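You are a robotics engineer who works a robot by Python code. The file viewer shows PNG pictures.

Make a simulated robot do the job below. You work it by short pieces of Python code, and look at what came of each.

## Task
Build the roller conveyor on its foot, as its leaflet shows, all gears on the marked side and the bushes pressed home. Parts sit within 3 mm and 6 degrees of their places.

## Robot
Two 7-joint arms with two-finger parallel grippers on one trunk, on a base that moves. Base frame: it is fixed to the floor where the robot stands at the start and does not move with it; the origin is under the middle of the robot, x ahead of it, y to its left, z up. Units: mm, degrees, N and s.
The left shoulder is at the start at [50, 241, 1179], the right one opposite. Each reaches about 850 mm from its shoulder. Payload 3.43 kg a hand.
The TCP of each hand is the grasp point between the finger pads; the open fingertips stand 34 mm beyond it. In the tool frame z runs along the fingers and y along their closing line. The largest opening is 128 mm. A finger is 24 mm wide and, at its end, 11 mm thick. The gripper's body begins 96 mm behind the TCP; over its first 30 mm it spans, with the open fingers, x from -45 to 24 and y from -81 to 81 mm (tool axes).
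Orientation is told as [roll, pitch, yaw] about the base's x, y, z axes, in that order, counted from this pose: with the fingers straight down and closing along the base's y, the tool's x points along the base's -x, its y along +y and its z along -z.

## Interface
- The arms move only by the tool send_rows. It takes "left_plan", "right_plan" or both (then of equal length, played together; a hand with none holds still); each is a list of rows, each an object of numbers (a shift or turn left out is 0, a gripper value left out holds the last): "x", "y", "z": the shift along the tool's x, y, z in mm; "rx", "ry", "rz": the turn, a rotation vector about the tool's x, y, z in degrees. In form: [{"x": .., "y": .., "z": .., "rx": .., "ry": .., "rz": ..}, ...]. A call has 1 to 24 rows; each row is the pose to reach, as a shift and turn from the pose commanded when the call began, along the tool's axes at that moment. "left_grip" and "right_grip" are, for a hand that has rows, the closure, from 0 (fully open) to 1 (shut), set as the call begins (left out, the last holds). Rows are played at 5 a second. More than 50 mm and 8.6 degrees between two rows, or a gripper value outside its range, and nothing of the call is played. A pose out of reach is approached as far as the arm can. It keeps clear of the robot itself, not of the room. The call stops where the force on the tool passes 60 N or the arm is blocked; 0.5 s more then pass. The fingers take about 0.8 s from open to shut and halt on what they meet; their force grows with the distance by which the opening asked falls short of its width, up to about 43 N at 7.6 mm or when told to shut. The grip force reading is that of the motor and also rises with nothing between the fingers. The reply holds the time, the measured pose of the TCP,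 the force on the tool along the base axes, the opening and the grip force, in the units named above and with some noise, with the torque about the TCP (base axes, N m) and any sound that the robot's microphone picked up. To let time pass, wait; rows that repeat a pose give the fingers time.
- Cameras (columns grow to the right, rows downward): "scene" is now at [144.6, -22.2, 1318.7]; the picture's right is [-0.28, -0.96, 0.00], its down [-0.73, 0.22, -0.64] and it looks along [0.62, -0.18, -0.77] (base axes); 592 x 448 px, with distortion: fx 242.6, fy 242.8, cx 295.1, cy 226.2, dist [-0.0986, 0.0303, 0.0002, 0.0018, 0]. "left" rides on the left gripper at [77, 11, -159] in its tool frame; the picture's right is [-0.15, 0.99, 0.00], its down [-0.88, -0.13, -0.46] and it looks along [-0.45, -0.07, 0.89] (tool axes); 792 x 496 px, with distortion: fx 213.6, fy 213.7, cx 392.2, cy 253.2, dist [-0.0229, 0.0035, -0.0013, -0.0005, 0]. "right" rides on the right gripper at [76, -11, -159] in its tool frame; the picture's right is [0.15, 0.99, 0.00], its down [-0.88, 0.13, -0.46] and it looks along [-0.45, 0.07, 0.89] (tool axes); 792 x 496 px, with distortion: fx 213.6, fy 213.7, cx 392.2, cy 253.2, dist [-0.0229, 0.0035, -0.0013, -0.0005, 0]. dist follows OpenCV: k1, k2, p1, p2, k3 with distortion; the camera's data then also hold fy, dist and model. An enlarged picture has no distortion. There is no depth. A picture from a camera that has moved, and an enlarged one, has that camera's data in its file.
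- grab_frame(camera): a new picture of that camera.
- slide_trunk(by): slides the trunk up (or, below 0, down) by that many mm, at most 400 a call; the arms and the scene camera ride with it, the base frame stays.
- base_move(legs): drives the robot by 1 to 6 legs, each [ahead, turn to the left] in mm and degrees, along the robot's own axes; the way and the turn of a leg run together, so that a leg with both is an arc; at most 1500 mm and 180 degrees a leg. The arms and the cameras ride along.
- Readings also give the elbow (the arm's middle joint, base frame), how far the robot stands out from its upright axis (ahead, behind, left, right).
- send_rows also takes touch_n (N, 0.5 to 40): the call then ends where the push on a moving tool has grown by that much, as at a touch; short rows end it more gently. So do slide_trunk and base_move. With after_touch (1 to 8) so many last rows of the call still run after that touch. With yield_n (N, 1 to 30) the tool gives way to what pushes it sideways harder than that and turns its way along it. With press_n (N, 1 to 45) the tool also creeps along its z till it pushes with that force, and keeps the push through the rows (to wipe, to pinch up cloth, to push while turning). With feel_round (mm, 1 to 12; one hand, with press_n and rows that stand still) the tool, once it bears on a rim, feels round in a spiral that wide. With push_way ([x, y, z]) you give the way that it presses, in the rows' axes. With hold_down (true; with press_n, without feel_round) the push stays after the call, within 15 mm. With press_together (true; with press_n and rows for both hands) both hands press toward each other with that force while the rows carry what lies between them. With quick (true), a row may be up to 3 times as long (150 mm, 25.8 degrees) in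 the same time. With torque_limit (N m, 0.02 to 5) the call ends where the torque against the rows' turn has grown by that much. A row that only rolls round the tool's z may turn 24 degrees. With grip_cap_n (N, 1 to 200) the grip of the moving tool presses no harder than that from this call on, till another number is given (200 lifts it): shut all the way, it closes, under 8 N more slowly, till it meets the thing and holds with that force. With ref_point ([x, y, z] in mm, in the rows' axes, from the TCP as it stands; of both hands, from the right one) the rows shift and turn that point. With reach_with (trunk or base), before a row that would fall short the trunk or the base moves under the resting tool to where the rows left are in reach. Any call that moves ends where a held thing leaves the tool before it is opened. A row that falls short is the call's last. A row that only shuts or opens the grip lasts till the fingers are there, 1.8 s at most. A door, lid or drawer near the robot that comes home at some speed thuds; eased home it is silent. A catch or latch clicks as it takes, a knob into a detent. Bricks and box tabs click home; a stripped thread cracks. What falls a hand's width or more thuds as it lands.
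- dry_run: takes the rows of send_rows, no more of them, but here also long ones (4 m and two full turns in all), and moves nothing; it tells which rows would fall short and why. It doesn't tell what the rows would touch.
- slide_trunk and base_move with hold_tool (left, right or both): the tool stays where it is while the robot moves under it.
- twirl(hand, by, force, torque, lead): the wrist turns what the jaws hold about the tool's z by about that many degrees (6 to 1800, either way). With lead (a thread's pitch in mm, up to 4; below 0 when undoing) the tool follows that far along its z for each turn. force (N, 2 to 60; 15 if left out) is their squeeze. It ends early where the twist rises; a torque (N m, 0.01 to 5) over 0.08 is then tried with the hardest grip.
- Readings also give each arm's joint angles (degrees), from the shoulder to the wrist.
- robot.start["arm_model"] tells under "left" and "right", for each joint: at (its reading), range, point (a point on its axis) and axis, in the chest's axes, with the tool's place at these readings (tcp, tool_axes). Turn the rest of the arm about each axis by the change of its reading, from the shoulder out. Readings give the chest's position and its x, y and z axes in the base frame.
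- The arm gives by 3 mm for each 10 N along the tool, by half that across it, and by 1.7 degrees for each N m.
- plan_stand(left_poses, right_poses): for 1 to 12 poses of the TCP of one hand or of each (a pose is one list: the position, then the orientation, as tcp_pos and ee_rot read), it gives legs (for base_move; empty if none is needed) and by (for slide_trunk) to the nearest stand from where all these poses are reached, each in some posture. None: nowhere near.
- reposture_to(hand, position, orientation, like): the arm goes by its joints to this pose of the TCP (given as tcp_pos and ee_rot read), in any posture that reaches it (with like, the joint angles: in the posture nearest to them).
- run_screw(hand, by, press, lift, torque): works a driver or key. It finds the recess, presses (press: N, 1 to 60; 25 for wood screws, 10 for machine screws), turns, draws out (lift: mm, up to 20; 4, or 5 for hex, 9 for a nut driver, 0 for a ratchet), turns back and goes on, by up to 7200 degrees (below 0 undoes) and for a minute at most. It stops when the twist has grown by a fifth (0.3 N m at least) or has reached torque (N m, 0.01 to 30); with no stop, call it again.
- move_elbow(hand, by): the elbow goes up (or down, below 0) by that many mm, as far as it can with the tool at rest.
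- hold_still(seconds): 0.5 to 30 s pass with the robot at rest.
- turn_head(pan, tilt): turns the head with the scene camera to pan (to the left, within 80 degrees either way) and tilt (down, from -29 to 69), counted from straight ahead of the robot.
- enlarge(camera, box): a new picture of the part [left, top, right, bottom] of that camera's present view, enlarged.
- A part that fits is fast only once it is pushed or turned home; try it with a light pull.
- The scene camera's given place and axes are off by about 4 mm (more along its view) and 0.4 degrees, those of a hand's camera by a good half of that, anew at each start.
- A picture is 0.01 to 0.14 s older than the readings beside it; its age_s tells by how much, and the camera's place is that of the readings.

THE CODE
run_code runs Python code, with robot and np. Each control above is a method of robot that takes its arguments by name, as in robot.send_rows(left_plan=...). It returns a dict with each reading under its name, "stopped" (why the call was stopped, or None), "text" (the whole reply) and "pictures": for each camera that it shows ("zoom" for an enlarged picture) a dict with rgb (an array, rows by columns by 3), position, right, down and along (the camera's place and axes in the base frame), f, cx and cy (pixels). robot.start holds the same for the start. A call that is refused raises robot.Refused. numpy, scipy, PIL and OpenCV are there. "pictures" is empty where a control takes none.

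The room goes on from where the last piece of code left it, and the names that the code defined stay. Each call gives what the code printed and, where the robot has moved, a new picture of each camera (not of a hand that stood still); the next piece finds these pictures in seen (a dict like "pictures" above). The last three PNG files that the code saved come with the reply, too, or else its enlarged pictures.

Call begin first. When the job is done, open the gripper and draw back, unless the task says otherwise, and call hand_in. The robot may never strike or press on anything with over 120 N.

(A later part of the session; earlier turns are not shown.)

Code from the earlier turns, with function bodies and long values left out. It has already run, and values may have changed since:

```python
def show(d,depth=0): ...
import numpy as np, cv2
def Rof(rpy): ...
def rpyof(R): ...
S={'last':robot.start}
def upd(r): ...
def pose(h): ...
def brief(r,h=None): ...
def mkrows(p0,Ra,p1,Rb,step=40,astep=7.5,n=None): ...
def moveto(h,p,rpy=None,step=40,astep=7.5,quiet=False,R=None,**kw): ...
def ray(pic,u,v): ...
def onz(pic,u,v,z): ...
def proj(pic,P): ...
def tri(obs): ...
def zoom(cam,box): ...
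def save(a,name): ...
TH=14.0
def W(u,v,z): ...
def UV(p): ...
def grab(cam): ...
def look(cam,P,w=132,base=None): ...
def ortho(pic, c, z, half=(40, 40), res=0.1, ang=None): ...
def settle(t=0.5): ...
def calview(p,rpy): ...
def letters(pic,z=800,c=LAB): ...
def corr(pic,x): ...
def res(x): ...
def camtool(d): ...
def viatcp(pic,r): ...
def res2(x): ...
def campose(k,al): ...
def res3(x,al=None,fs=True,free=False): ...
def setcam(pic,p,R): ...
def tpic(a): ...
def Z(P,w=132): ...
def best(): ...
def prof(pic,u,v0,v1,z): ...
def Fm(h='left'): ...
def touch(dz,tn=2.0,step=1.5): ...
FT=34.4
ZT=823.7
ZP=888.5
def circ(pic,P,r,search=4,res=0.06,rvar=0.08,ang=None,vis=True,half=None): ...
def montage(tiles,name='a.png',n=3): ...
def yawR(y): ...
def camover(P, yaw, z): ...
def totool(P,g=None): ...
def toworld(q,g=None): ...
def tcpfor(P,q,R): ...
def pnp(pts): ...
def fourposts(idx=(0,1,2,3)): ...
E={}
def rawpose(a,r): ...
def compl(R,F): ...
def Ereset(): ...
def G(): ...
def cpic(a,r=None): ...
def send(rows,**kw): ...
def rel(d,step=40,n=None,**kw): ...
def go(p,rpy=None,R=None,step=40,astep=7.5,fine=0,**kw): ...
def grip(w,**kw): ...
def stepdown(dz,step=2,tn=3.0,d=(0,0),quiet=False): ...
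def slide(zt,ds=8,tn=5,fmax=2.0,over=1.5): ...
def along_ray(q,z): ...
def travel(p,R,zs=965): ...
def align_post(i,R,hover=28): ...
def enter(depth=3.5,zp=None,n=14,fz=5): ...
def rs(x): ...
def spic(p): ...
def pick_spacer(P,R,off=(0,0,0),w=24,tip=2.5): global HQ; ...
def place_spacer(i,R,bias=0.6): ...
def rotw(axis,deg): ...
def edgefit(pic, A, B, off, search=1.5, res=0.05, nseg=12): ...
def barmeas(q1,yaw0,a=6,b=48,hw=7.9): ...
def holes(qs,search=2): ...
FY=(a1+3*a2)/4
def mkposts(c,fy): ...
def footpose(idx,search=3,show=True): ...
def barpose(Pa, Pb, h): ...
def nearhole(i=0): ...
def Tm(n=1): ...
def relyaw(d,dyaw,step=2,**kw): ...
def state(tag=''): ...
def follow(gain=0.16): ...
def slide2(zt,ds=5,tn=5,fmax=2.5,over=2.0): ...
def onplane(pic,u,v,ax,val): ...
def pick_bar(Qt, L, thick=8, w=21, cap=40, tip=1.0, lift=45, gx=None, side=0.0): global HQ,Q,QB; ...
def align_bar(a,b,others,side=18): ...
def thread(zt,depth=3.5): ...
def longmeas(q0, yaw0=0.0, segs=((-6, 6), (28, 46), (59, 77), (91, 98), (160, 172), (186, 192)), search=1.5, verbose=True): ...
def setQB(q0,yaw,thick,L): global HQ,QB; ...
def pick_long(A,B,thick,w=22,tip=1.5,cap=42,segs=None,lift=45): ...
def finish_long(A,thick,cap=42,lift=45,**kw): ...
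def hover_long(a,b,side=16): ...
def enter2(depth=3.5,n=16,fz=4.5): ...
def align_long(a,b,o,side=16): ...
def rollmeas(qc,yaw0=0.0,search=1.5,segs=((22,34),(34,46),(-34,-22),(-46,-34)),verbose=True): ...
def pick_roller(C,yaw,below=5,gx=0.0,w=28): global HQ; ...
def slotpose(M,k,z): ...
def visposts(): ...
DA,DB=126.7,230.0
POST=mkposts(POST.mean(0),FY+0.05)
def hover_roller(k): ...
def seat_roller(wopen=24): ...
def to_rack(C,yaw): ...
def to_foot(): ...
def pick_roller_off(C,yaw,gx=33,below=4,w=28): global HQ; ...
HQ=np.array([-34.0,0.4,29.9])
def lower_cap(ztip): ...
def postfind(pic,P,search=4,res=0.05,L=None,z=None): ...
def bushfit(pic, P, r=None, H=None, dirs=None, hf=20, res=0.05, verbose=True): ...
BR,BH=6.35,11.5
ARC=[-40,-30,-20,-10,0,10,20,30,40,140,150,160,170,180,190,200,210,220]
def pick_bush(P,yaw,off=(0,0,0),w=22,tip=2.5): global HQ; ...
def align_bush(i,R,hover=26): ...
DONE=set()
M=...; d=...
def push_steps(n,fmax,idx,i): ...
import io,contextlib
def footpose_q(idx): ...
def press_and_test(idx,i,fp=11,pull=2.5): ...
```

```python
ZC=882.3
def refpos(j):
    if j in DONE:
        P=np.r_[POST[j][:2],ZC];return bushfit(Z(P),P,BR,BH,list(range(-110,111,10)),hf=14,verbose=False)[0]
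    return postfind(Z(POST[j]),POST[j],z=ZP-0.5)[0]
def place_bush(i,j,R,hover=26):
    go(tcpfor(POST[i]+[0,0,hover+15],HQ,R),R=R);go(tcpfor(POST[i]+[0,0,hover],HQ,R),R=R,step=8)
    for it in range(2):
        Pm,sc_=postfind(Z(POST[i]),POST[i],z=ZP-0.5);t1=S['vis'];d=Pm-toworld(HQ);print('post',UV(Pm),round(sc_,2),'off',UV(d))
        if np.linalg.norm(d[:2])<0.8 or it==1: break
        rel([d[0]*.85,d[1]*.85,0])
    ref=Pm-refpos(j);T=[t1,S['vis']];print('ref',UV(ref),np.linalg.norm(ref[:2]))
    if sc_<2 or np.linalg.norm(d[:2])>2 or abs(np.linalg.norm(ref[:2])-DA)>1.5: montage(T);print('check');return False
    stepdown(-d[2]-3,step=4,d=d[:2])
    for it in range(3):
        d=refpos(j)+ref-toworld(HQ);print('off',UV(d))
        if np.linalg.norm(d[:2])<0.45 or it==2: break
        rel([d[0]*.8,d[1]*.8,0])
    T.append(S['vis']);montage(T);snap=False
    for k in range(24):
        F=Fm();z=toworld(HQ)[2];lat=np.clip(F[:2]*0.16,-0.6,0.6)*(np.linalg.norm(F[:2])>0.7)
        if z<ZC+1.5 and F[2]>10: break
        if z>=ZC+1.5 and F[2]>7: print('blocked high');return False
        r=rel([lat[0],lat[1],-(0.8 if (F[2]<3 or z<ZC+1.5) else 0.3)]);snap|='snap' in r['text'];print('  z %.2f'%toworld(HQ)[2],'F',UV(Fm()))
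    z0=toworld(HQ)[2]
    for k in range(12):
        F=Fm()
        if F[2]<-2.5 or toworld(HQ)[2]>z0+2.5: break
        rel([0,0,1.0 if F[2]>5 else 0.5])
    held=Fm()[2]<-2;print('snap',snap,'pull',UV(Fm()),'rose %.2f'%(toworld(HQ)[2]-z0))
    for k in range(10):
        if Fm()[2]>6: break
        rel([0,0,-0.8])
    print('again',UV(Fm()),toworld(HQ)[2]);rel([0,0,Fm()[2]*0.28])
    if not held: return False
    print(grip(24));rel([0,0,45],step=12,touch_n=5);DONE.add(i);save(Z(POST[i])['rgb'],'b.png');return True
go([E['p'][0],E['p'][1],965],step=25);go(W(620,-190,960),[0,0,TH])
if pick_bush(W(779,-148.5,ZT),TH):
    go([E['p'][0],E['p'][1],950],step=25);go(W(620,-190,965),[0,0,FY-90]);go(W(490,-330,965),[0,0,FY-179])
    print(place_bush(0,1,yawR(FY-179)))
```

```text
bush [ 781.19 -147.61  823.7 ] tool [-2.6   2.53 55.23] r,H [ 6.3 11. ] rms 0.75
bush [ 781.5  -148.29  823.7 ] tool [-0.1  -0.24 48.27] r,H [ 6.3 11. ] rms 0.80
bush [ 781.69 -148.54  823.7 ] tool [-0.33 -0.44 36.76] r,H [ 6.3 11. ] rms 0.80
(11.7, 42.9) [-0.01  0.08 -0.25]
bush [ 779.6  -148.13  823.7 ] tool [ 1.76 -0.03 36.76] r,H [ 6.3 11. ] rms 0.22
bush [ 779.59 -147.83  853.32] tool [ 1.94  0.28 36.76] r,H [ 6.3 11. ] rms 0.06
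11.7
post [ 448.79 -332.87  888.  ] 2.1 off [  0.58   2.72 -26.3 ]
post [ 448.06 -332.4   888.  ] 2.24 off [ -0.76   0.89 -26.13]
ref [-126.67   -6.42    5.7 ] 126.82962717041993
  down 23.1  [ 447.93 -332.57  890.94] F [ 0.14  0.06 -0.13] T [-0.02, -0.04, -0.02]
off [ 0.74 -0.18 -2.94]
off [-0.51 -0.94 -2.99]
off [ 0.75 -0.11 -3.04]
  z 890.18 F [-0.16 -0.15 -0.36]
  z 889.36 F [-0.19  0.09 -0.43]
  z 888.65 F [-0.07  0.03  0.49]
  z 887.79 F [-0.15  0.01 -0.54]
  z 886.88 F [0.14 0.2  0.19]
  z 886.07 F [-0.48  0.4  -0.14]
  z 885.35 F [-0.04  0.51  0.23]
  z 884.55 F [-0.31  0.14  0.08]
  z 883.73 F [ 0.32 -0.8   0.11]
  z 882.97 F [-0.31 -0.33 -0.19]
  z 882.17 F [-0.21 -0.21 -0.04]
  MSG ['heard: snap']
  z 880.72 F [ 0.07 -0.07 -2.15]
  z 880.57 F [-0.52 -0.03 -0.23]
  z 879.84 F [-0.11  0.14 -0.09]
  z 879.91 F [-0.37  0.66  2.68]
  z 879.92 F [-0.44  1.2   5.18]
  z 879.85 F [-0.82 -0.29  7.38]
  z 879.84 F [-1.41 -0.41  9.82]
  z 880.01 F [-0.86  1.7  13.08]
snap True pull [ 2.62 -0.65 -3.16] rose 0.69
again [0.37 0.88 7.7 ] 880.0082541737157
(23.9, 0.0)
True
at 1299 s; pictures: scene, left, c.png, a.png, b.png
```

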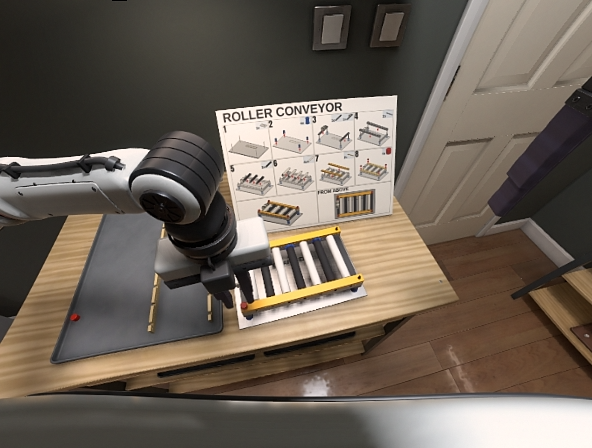

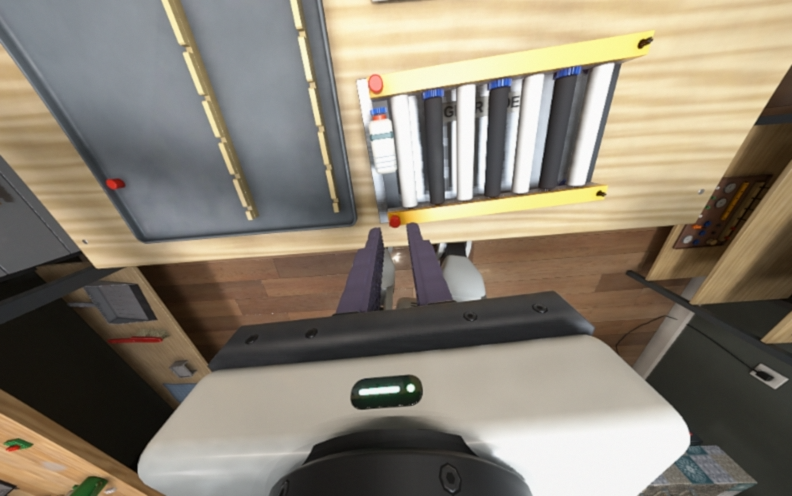

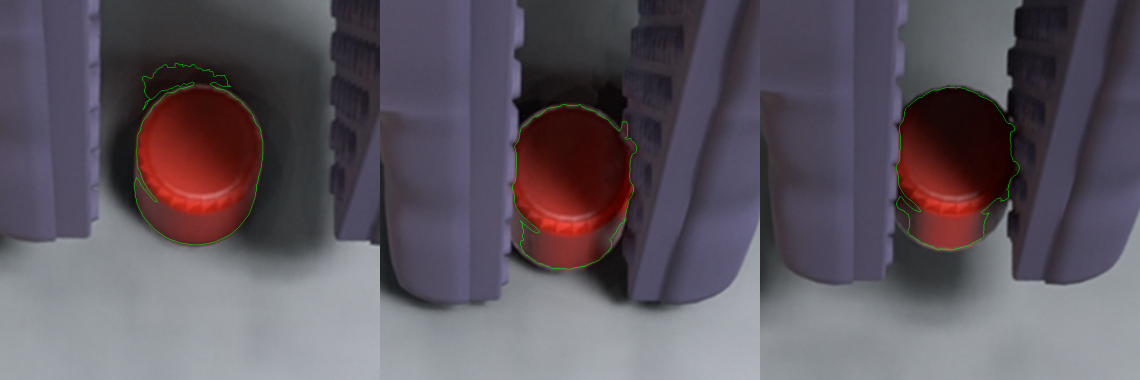

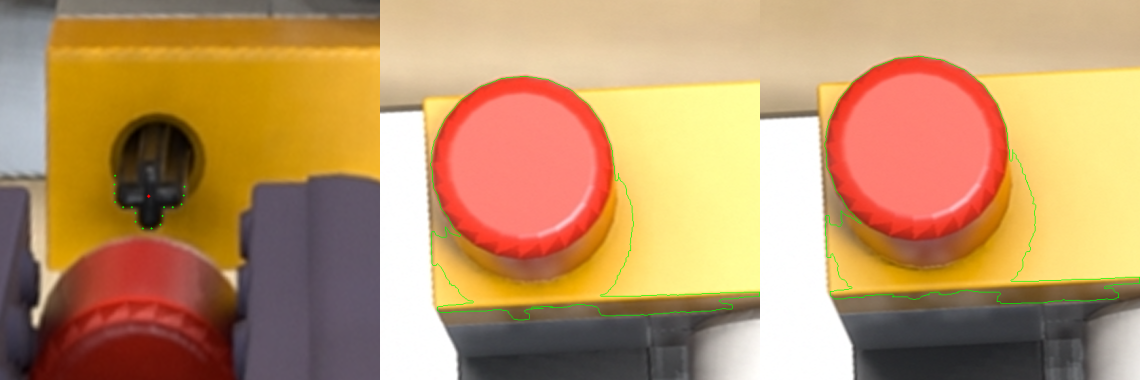

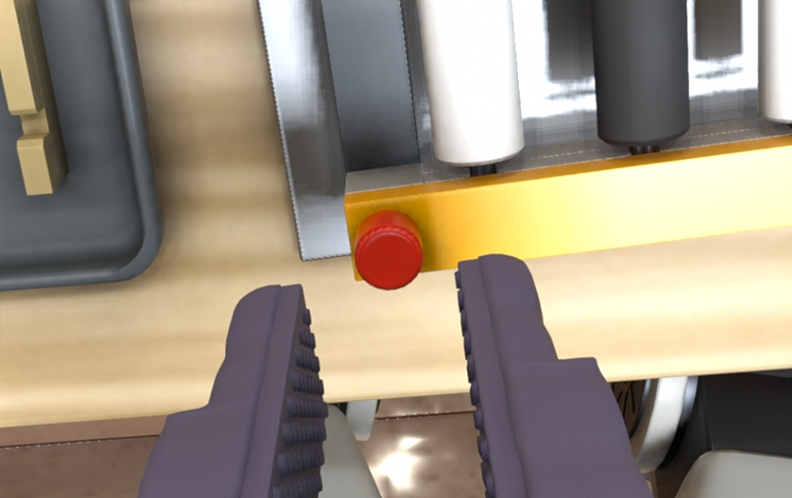

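```python
def refpos(j):
    if j in DONE:
        P=np.r_[POST[j][:2],ZC+BH];return circ(Z(P),P,[5.35],search=3.5)[0]
    return postfind(Z(POST[j]),POST[j],z=ZP-0.5)[0]
go([E['p'][0],E['p'][1],965],step=25);go(W(560,-200,965),[0,0,TH-110]);go(W(520,30,950),[0,0,TH-90])
if pick_bush(W(515,42.5,ZT),TH-90,off=W(0,-4,0)):
    go([E['p'][0],E['p'][1],965],step=25);go(W(560,-200,965),[0,0,FY-120]);go(W(500,-420,965),[0,0,FY-179]);go(W(465,-560,965))
    print(S['last']['left_joint angles'])
    print(place_bush(2,3,yawR(FY-179)))
```

```text
bush [513.78  42.4  823.7 ] tool [ 4.   -1.44 56.28] r,H [ 6.3 11. ] rms 0.04
bush [514.65  42.98 823.7 ] tool [ 4.34  0.19 48.18] r,H [ 6.3 11. ] rms 0.03
bush [514.08  43.01 823.7 ] tool [ 4.02 -0.8  36.52] r,H [ 6.3 11. ] rms 0.04
(11.9, 43.5) [ 0.22 -0.24  0.03]
bush [513.9   42.47 823.7 ] tool [ 3.2   0.03 36.48] r,H [ 6.3 11. ] rms 0.60
bush [514.34  42.28 853.63] tool [ 3.06  0.26 36.48] r,H [ 6.3 11. ] rms 0.04
11.9
[87.6, -7.4, -82.1, 84.3, 86.7, -98.2, -72.8]
post [ 459.6  -565.97  888.  ] 1.76 off [ -0.84  -1.04 -26.56]
post [ 460.16 -565.28  888.  ] 1.93 off [  0.48   0.2  -26.53]
ref [-125.49   -6.5     0.  ] 125.65515065885705
check
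False
at 1327 s; pictures: scene, left, c.png, a.png
```

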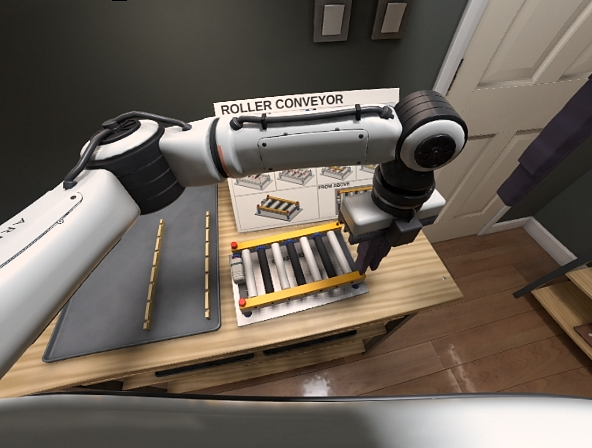

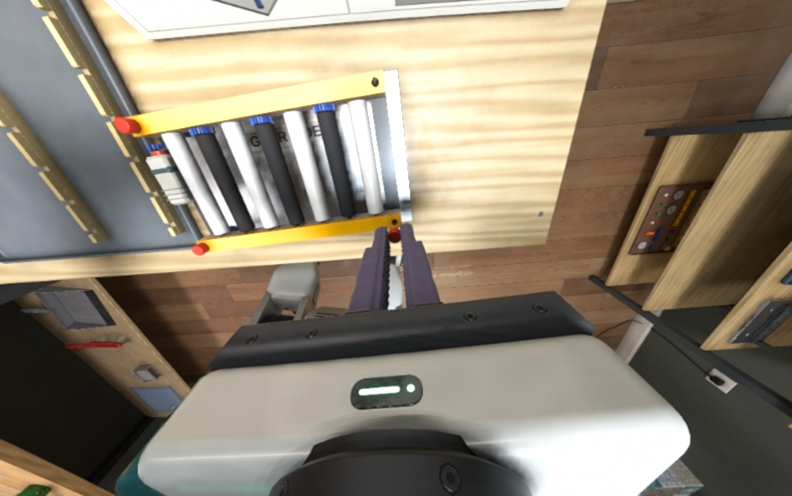

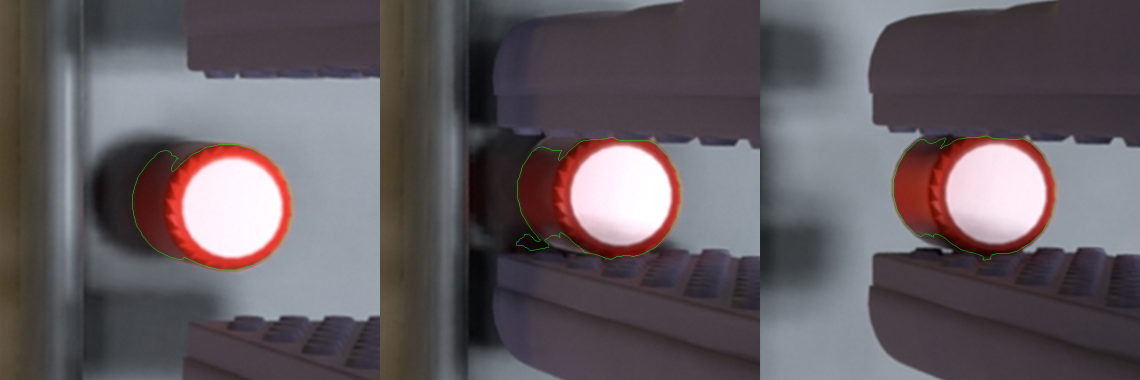

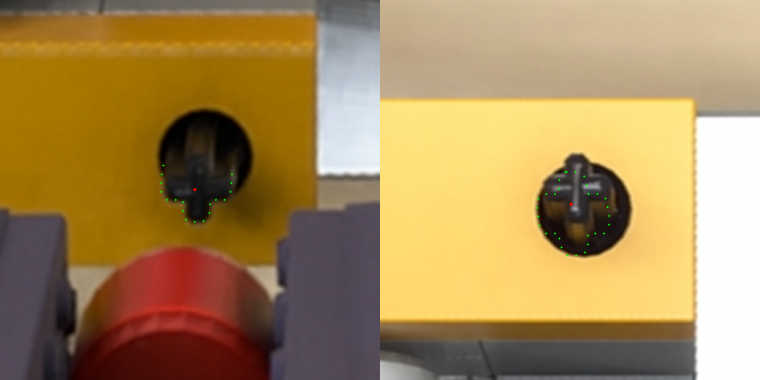

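```python
def refpos(j):
    if j in DONE:
        P=np.r_[POST[j][:2],ZC+BH];return circ(Z(P),P,[5.35],search=3.5)[0]
    P=np.r_[POST[j][:2],ZC];return circ(Z(P),P,[3.32],search=3.5,half=9)[0]
def place_bush2(i,j,dv=0.0):
    Pm,sc_=postfind(Z(POST[i]),POST[i],z=ZP-0.5);Pm=Pm+W(0,dv,0);t1=S['vis'];d=Pm-toworld(HQ);print('post',UV(Pm),round(sc_,2),'off',UV(d))
    ref=Pm-refpos(j);T=[t1,S['vis']];print('ref',UV(ref),np.linalg.norm(ref[:2]))
    if np.linalg.norm(d[:2])>2 or abs(np.linalg.norm(ref[:2])-DA)>1.5: montage(T);print('check');return False
    stepdown(-d[2]-3,step=4,d=d[:2])
    for it in range(3):
        d=refpos(j)+ref-toworld(HQ);print('off',UV(d))
        if np.linalg.norm(d[:2])<0.5 or it==2: break
        rel([d[0]*.7,d[1]*.7,0])
    T.append(S['vis']);montage(T);snap=False
    for k in range(26):
        F=Fm();z=toworld(HQ)[2];lat=np.clip(F[:2]*0.16,-0.6,0.6)*(np.linalg.norm(F[:2])>0.7)
        if z<ZC+1.5 and F[2]>10: break
        if z>=ZC+1.5 and F[2]>7: print('blocked high');return False
        r=rel([lat[0],lat[1],-(0.8 if (F[2]<3 or z<ZC+1.5) else 0.3)]);snap|='snap' in r['text'];print('  z %.2f'%toworld(HQ)[2],'F',UV(Fm()))
    z0=toworld(HQ)[2]
    for k in range(12):
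        F=Fm()
        if F[2]<-2.5 or toworld(HQ)[2]>z0+2.5: break
        rel([0,0,1.0 if F[2]>5 else 0.5])
    held=Fm()[2]<-2;print('snap',snap,'pull',UV(Fm()),'rose %.2f'%(toworld(HQ)[2]-z0))
    for k in range(10):
        if Fm()[2]>6: break
        rel([0,0,-0.8])
    print('again',UV(Fm()),toworld(HQ)[2]);rel([0,0,Fm()[2]*0.28])
    if not held: return False
    print(grip(24));rel([0,0,45],step=12,touch_n=5);DONE.add(i);save(Z(POST[i])['rgb'],'b.png');return True
print(place_bush2(2,3,dv=-0.25))
```

```text
post [ 460.16 -565.53  888.  ] 1.96 off [  0.48  -0.05 -26.53]
ref [-126.5    -6.18    5.7 ] 126.65537303195485
  down 23.5  [ 460.05 -565.7   891.18] F [-0.1  -0.17  0.04] T [0.03, -0.02, 0.01]
off [-0.2   0.49 -3.18]
off [-0.16  0.55 -3.32]
off [-0.11  0.56 -3.41]
  z 890.49 F [ 0.38 -0.35  0.07]
  z 889.47 F [ 0.04  0.17 -0.19]
  z 888.63 F [-0.23 -0.14 -0.02]
  z 887.69 F [-0.26  0.35 -0.17]
  z 886.87 F [ 0.11 -0.15 -0.14]
  z 886.13 F [0.65 0.19 0.09]
  z 885.34 F [ 0.33 -0.43 -0.19]
  z 884.51 F [0.59 0.2  0.12]
  z 883.69 F [ 0.03  0.03 -0.13]
  z 882.87 F [ 0.02 -0.09  0.  ]
  z 882.19 F [0.79 0.39 0.66]
  MSG ['heard: snap']
  z 882.05 F [0.41 0.96 3.03]
  z 881.17 F [0.06 0.41 2.63]
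  z 881.03 F [0.49 0.36 4.65]
  z 880.99 F [0.08 0.73 6.96]
  z 880.82 F [0.08 0.86 8.78]
  z 880.68 F [-0.03  1.24 10.73]
snap True pull [-1.99 -1.63 -2.86] rose 1.31
again [-0.44 -1.49  6.3 ] 880.8729434279238
(24.1, 0.1)
True
at 1363 s; pictures: scene, left, a.png, b.png
```

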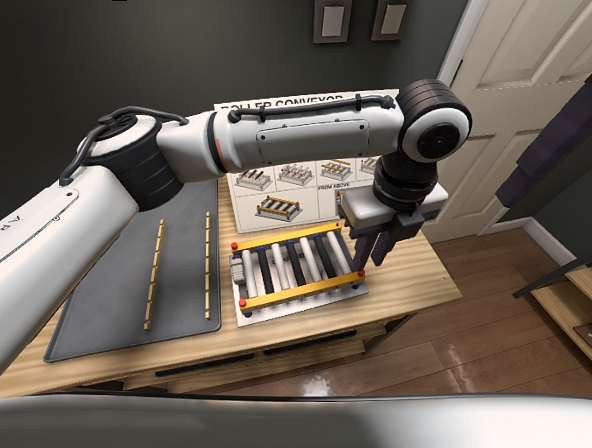

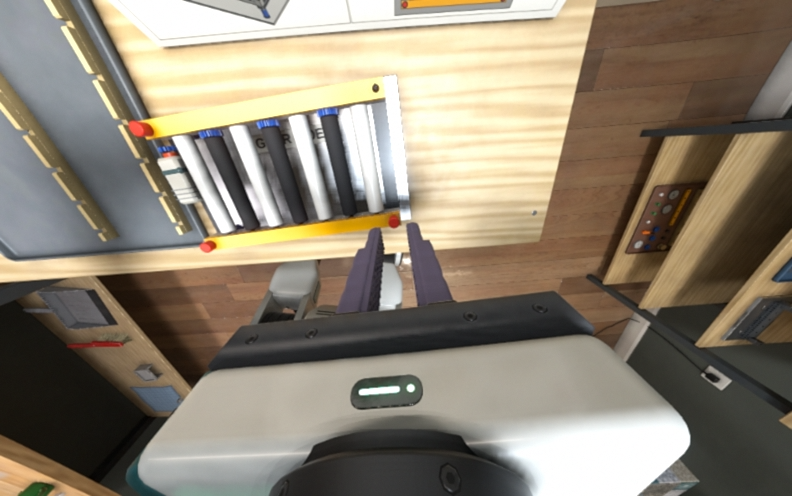

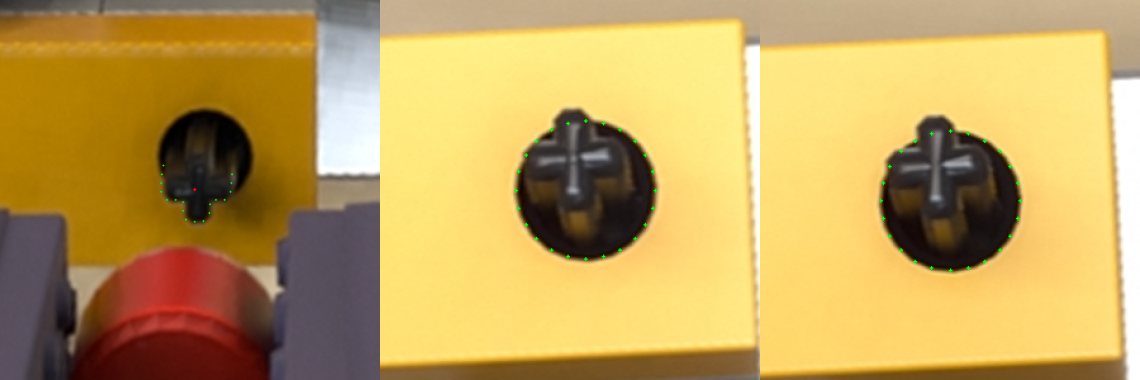

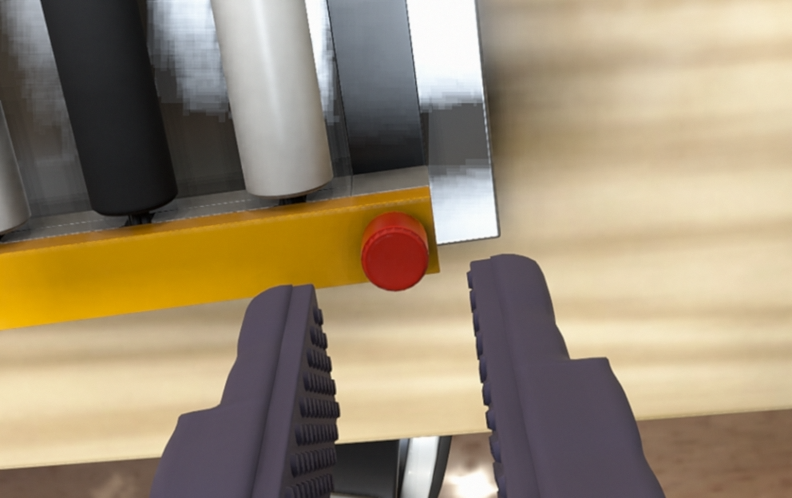

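```python
go([E['p'][0],E['p'][1],975],step=25);go(W(520,-420,980),[0,0,FY-90]);go(W(560,-320,980),[0,0,FY])
r=upd(robot.base_move(legs=[[0,-20]]));print(r['robot x, y, heading'],r['stopped'])
upd(robot.turn_head(pan=22,tilt=52));settle();Ereset();G()
def lean(yaw,a):
    R=yawR(yaw);return rotw(R[:,1],-a)@R
RL=lean(TH+20,12);print(UV(RL[:,2]))
go(W(600,-280,975),[0,0,TH]);go(W(720,-60,960),R=RL);go(W(850,15,915),R=RL)
R4=W(873,22,ZT);P,_,_=bushfit(Z(R4),R4,BR,BH,ARC);montage([S['vis']]);save(Z(R4,200)['rgb'],'b.png');print(S['last']['left_joint angles'])
```

```text
[215.2, -329.7, -17.9] None
[ 0.2   0.07 -0.98]
bush [875.66  24.48 823.7 ] tool [-7.88  2.09 94.99] r,H [ 6.3 11. ] rms 0.03
[73.2, 83.4, -76.3, 63.5, 83.3, -76.4, 32.6]
at 1380 s; pictures: scene, right, left, a.png, b.png
```

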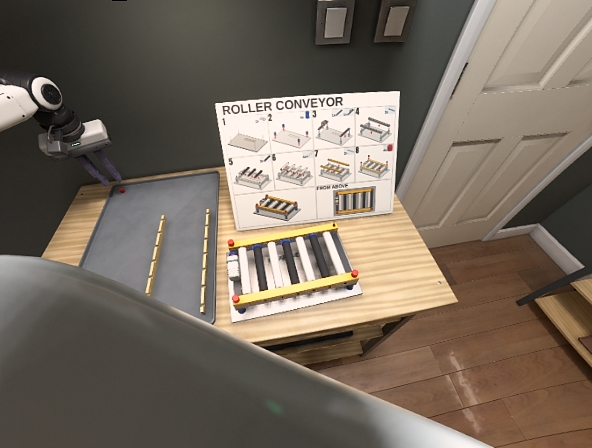

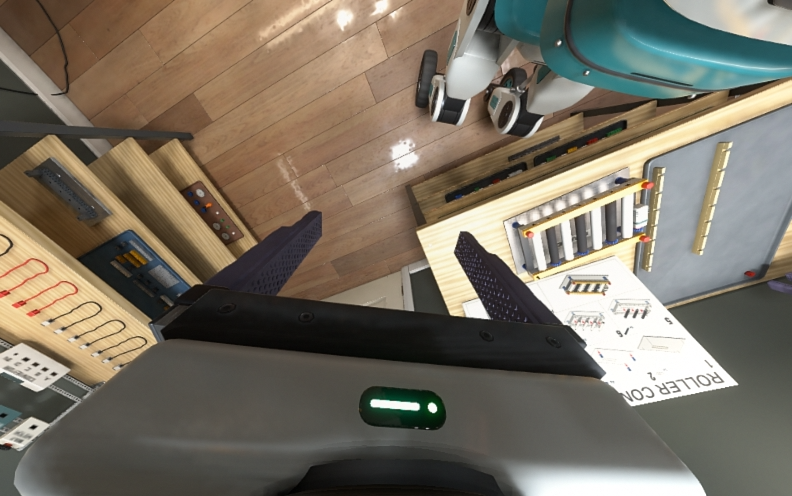

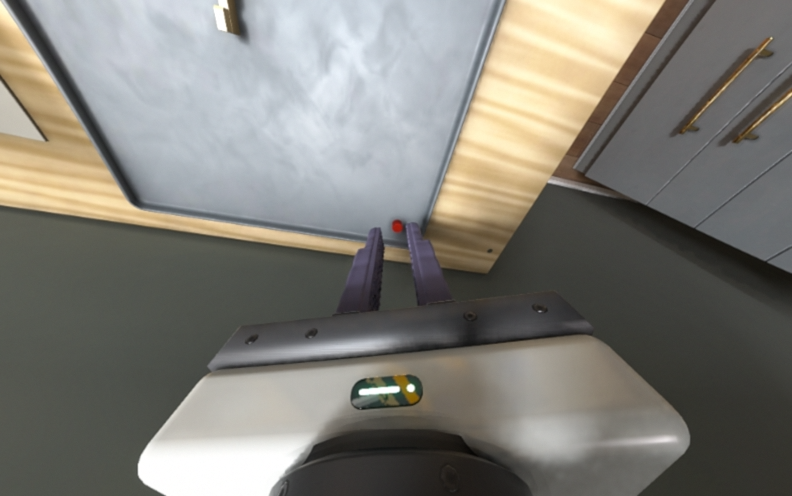

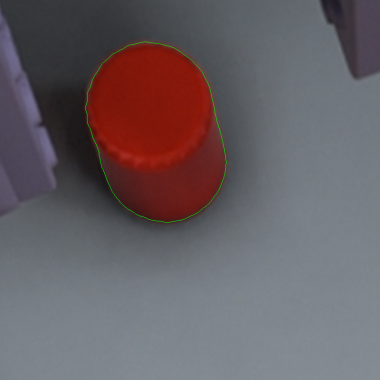

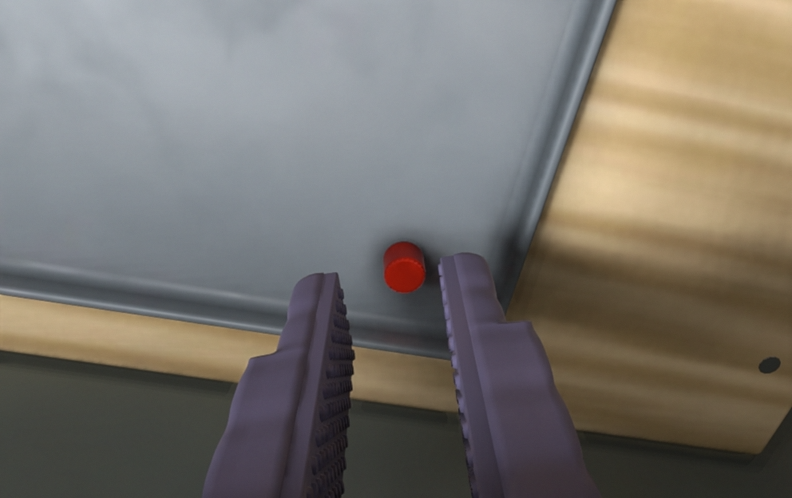

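```python
def pick_bush_R(P,R,w=20,tip=4.0):
    global HQ
    grip(w);P=np.array([P[0],P[1],ZT]);ax=R[:,2]*FT
    go(P+[0,0,23]-ax,R=R,step=15)
    P,_,_=bushfit(Z(P),P,BR,BH,ARC);T=[S['vis']]
    go(P+[0,0,16]-ax,R=R)
    P,_,_=bushfit(Z(P),P,BR,BH,ARC)
    r=go(P+[0,0,tip]-ax,R=R,step=2.5,touch_n=3)
    if r['stopped']: montage(T);return False
    P,_,_=bushfit(Z(P),P,BR,BH,ARC)
    if abs(totool(P)[1]-0.35)>0.9: rel(E['R'][:,1]*(totool(P)[1]-0.35))
    print(grip(0,grip_cap_n=200),Fm())
    P,_,_=bushfit(Z(P),P,BR,BH,ARC);q=totool(P);T.append(S['vis'])
    rel([0,0,30],step=10)
    P,_,_=bushfit(Z(toworld(q)),toworld(q),BR,BH,ARC);T.append(S['vis']);HQ=totool(P);montage(T,'c.png');print(S['last']['left_gripper_width'])
    return True
if pick_bush_R(P,RL):
    RP=lean(FY,12)
    go(W(830,10,950),step=25);go(W(680,-120,965),R=RP);go(W(590,-320,965));go(W(575,-540,965))
    go(tcpfor(POST[3]+[0,0,36],HQ,RP),R=RP);go(tcpfor(POST[3]+[0,0,22],HQ,RP),R=RP,step=8)
    for it in range(2):
        Pm,sc_=postfind(Z(POST[3]),POST[3],z=ZP-0.5);d=Pm-toworld(HQ);print('post',UV(Pm),round(sc_,2),'off',UV(d))
        if np.linalg.norm(d[:2])<0.8 or it==1: break
        rel([d[0]*.85,d[1]*.85,0])
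    t1=S['vis'];print(UV(Pm-refpos(2)));montage([t1,S['vis']])
```

```text
bush [876.09  24.75 823.7 ] tool [ 3.63  0.35 56.37] r,H [ 6.3 11. ] rms 0.04
bush [876.36  24.65 823.7 ] tool [ 2.77 -0.27 49.55] r,H [ 6.3 11. ] rms 0.04
bush [875.63  23.72 823.7 ] tool [ 1.86 -0.66 37.79] r,H [ 6.3 11. ] rms 0.05
(11.9, 43.2) [-0.22 -0.01 -0.25]
bush [875.5  23.5 823.7] tool [ 2.1  -0.08 37.58] r,H [ 6.3 11. ] rms 0.48
bush [875.73  23.67 853.78] tool [ 2.16  0.1  37.56] r,H [ 6.3 11. ] rms 0.09
11.9
post [ 587.29 -558.6   888.  ] 2.39 off [  0.72   0.82 -22.82]
post [ 586.91 -558.93  888.  ] 2.49 off [ -0.47  -0.05 -22.89]
[126.85   6.04  -5.8 ]
at 1400 s; pictures: scene, left, c.png, a.png
```

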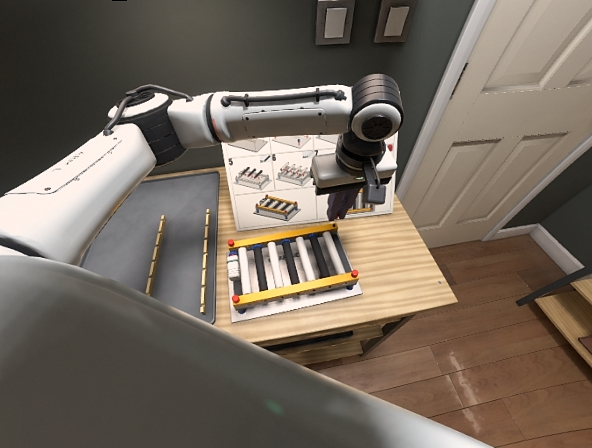

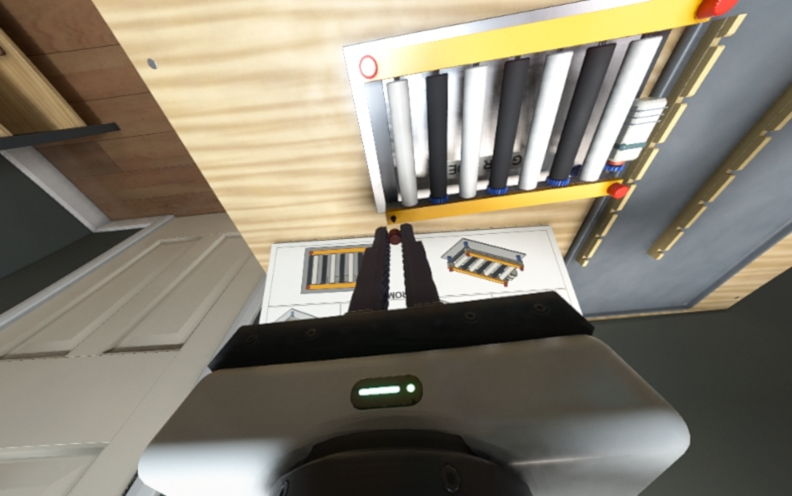

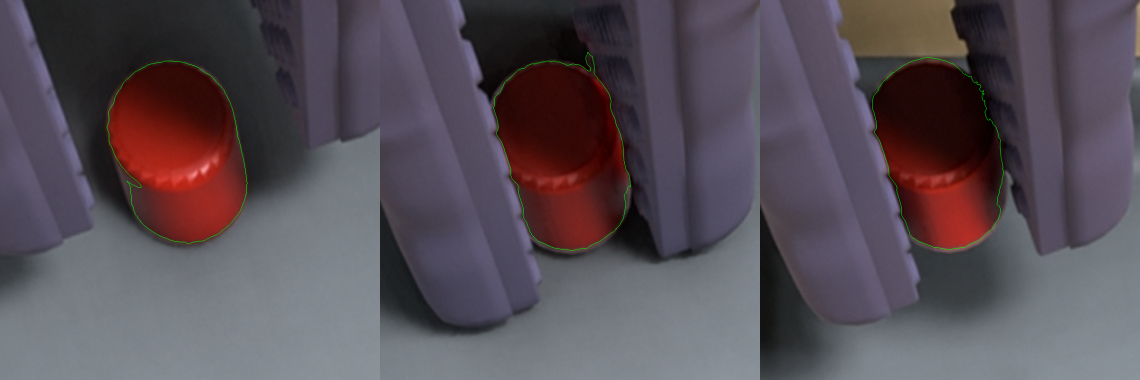

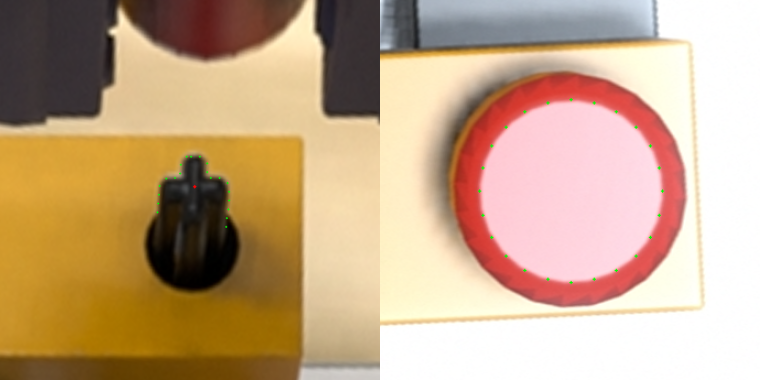

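```python
print(place_bush2(3,2))
```

```text
post [ 586.91 -558.93  888.  ] 2.43 off [ -0.47  -0.06 -22.89]
ref [126.85   6.04  -5.8 ] 126.99679523086544
  down 19.9  [ 587.29 -559.07  891.25] F [ 0.31  0.11 -0.16] T [0.02, -0.03, -0.01]
off [-0.4  -1.17 -3.25]
off [-0.05 -0.26 -3.24]
  z 890.58 F [-0.14  0.08 -0.01]
  z 889.85 F [-0.01 -0.01 -0.14]
  z 888.91 F [0.29 0.03 0.18]
  z 888.10 F [-0.05 -0.01 -0.37]
  z 887.40 F [ 0.14  0.06 -0.18]
  z 886.70 F [ 0.47 -0.    0.1 ]
  z 886.25 F [0.37 0.25 1.28]
  z 885.27 F [1.23 0.34 0.93]
  z 884.47 F [2.47 0.07 0.96]
  z 883.41 F [ 0.67  0.77 -0.11]
  z 882.56 F [0.33 0.08 0.17]
  z 881.74 F [ 0.04 -0.29 -0.15]
  z 881.09 F [0.32 1.66 0.47]
  z 880.83 F [0.82 1.3  2.23]
  z 880.80 F [0.51 1.26 4.75]
  z 880.59 F [0.3  1.02 6.62]
  z 880.21 F [-0.19  1.86  7.8 ]
  z 879.41 F [ 0.51 -0.15  7.46]
  z 879.46 F [0.14 0.36 9.95]
  z 879.36 F [ 0.18  0.42 12.  ]
snap False pull [ 2.07 -1.84  2.15] rose 2.52
again [ 2.08 -0.67  7.74] 880.4361089152301
False
at 1432 s; pictures: scene, left, a.png
```

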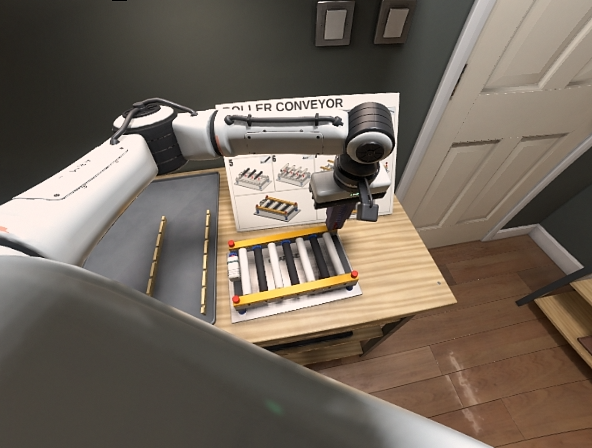

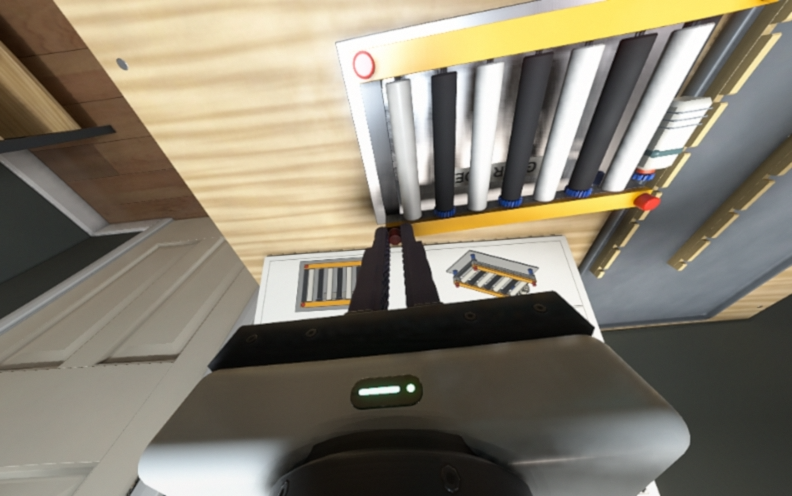

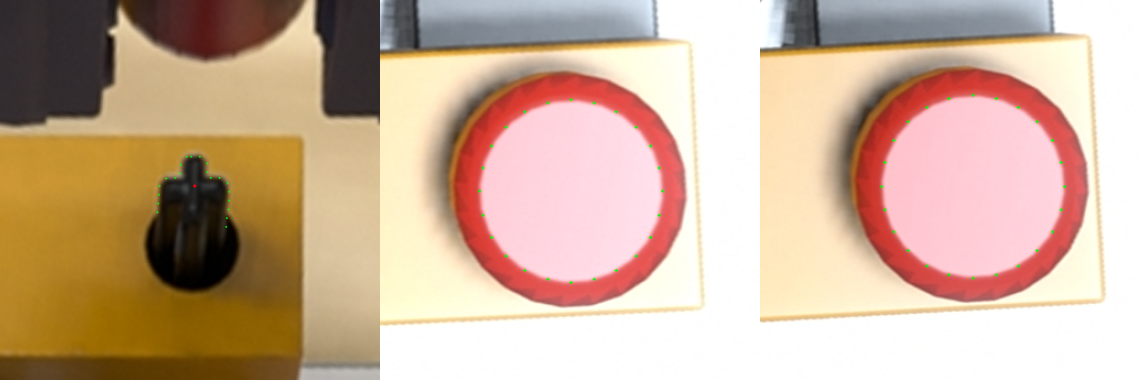

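```python
print(grip(24));rel([0,0,45],step=12,touch_n=5)
Pb=np.r_[POST[3][:2],ZC]
go(Pb+[0,0,FT+35],[0,0,FY],step=15)
z1=Z(Pb);P,k,_=circ(z1,Pb+[0,0,BH],[5.35],search=3.5);print(UV(P),k);save(z1['rgb'],'a.png')
go(Pb+W(-60,70,FT+60),[0,0,FY])
sc=spic(grab('scene'));T=[]
for j in (3,1,2,0):
    z=look('scene',np.r_[POST[j][:2],885],40,sc);T.append(cv2.resize(z['rgb'],(500,380)))
montage(T,'b.png',n=2)
```

```text
(23.7, 0.0)
[ 586.63 -559.79  893.8 ] 0.9615229541567236
at 1439 s; pictures: scene, left, a.png, b.png
```

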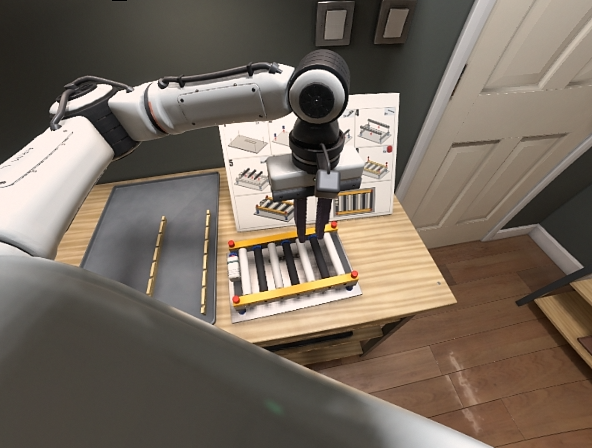

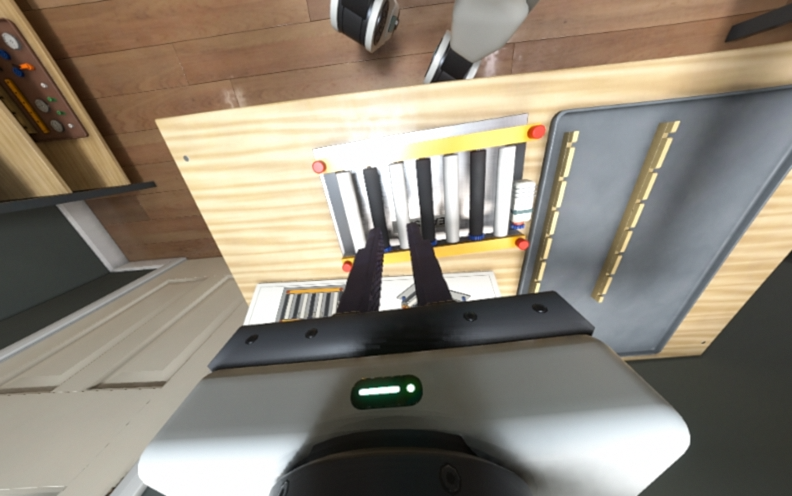

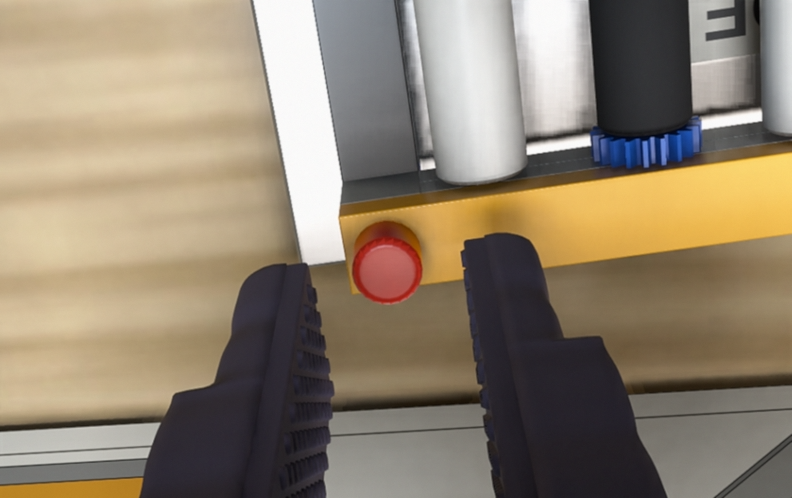

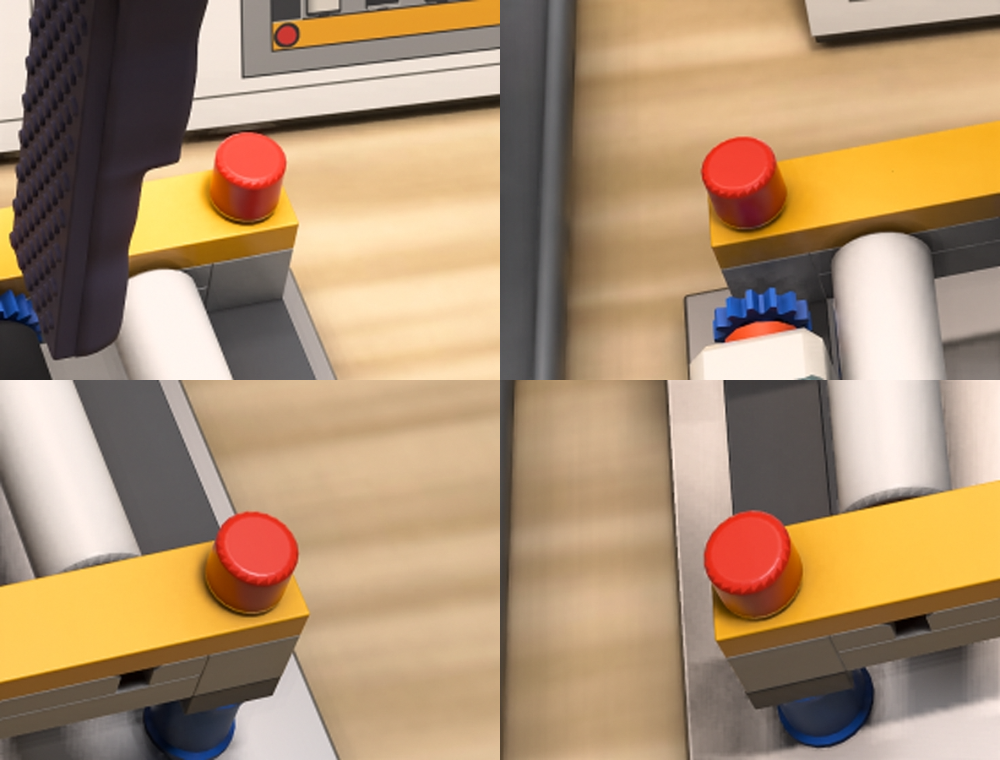

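```python
def settle(t=0.5):
    r=upd(robot.hold_still(seconds=t))
    m=[l for l in r['text'].split('\n') if 'heard' in l]
    if m: print('  MSG(settle)',m)
    return r
def press_top(j,fp=15):
    Pb=np.r_[POST[j][:2],ZC+BH];grip(22)
    go(Pb+[0,0,FT+25],[0,0,FY],step=20)
    P,k,_=circ(Z(Pb),Pb,[5.35],search=3.5)
    grip(0,grip_cap_n=8)
    go(P+[0,0,FT+4],step=8)
    r=rel([0,0,-8],step=1,touch_n=3);print('touch',bool(r['stopped']),E['p'][2]-FT)
    for k in range(12):
        if Fm()[2]>fp: break
        rel([0,0,-0.8]);print('  ',round(S['pt'][2]-FT,2),UV(Fm()))
    rel([0,0,20],step=4);return P
def pull_test(j,P):
    grip(22);go([P[0],P[1],ZC+BH+FT+8],step=10)
    Pb=np.r_[POST[j][:2],ZC+BH];P,k,_=circ(Z(Pb),Pb,[5.35],search=3.5)
    r=go(np.array([P[0],P[1],ZC+FT+4])-E['R'][:,1]*0.35,step=2,touch_n=3)
    print(grip(0,grip_cap_n=25),UV(Fm()));z0=S['pt'][2];c=0
    for k in range(8):
        F=Fm();lat=np.clip(F[:2]*0.1,-0.4,0.4)*(np.linalg.norm(F[:2])>2)
        rel([lat[0],lat[1],0.5]);c+=0.5;print('  pull',c,UV(Fm()))
        if Fm()[2]<-3.5: break
    held=Fm()[2]<-3
    for k in range(12):
        if Fm()[2]>5: break
        rel([0,0,-0.7])
    print('held',held,UV(Fm()));rel([0,0,Fm()[2]*0.28]);print(grip(24));rel([0,0,40],step=12,touch_n=5)
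P=press_top(3);pull_test(3,P)
```

```text
touch True 894.2125133116042
   894.14 [0.73 0.12 2.23]
   894.04 [-0.05  0.51  4.32]
   893.55 [-0.07  0.65  4.6 ]
   893.37 [2.33 0.42 6.16]
   893.31 [1.58 0.93 8.19]
   893.21 [ 0.18  1.69 10.12]
   893.05 [-0.16  1.5  11.88]
   892.89 [-0.4   2.47 13.64]
   892.8 [ 0.03  2.04 15.7 ]
(12.2, 22.4) [-0.02 -2.77  0.25]
  pull 0.5 [-0.57 -2.61  0.04]
  pull 1.0 [ 0.01 -3.18 -1.75]
  pull 1.5 [ 0.01 -1.48 -4.11]
held True [-0.12  1.03  6.09]
(24.1, 0.1)
at 1479 s; pictures: scene, left, 3683_zoom.png, 3729_zoom.png
```

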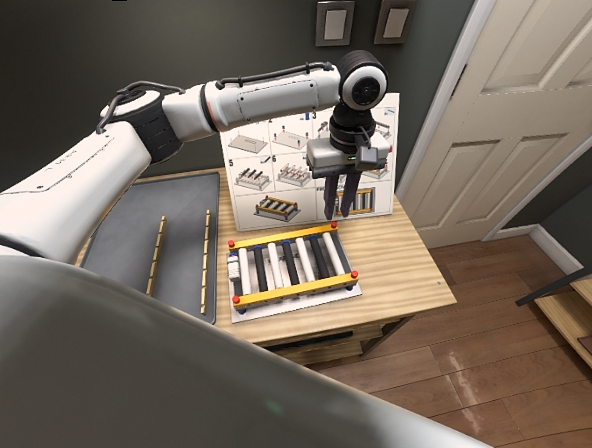

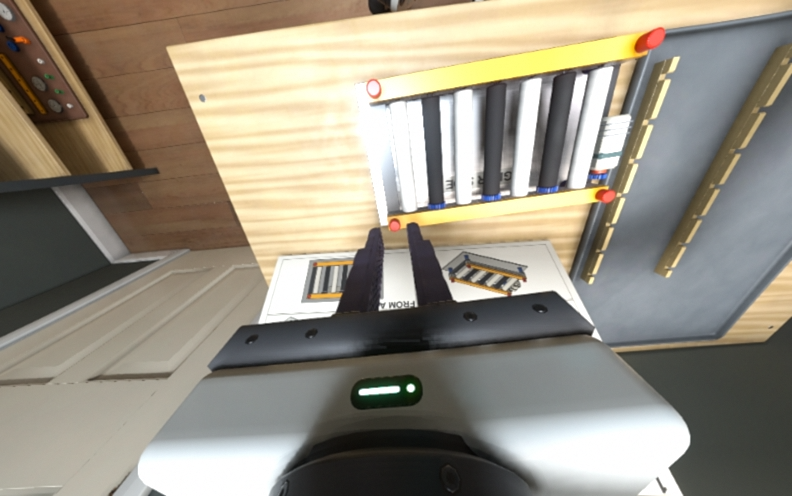

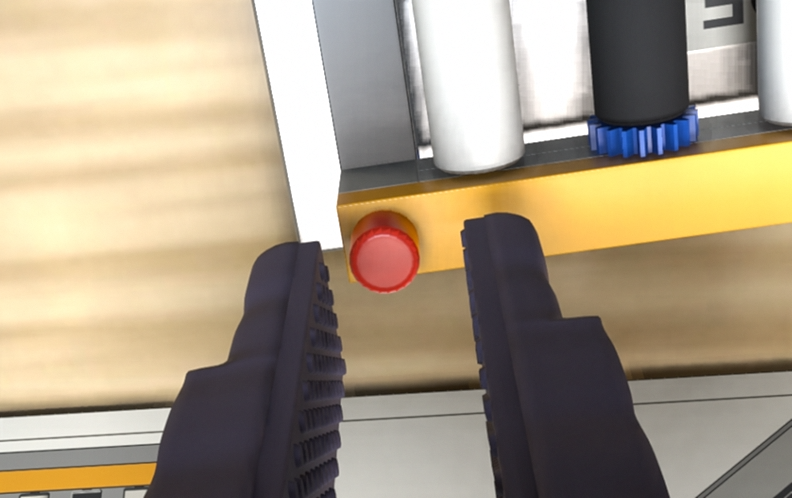

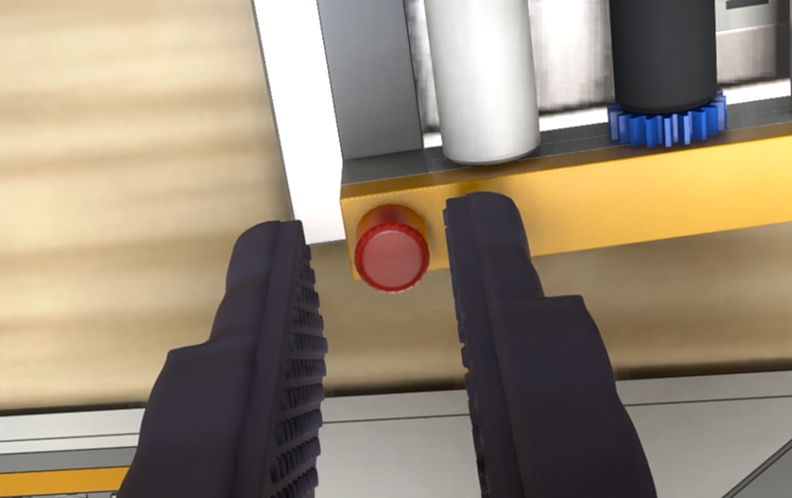

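```python
go([E['p'][0],E['p'][1],990],step=25)
go(W(540,-430,1000),[0,0,FY])
grip(128)
print(E['p'], UV(E['p']))
save(zoom('scene',[220,215,370,328])['rgb'],'a.png')
```

```text
[ 628.3  -286.78  999.58] [ 540.26 -430.26  999.58]
at 1483 s; pictures: scene, left, a.png
```

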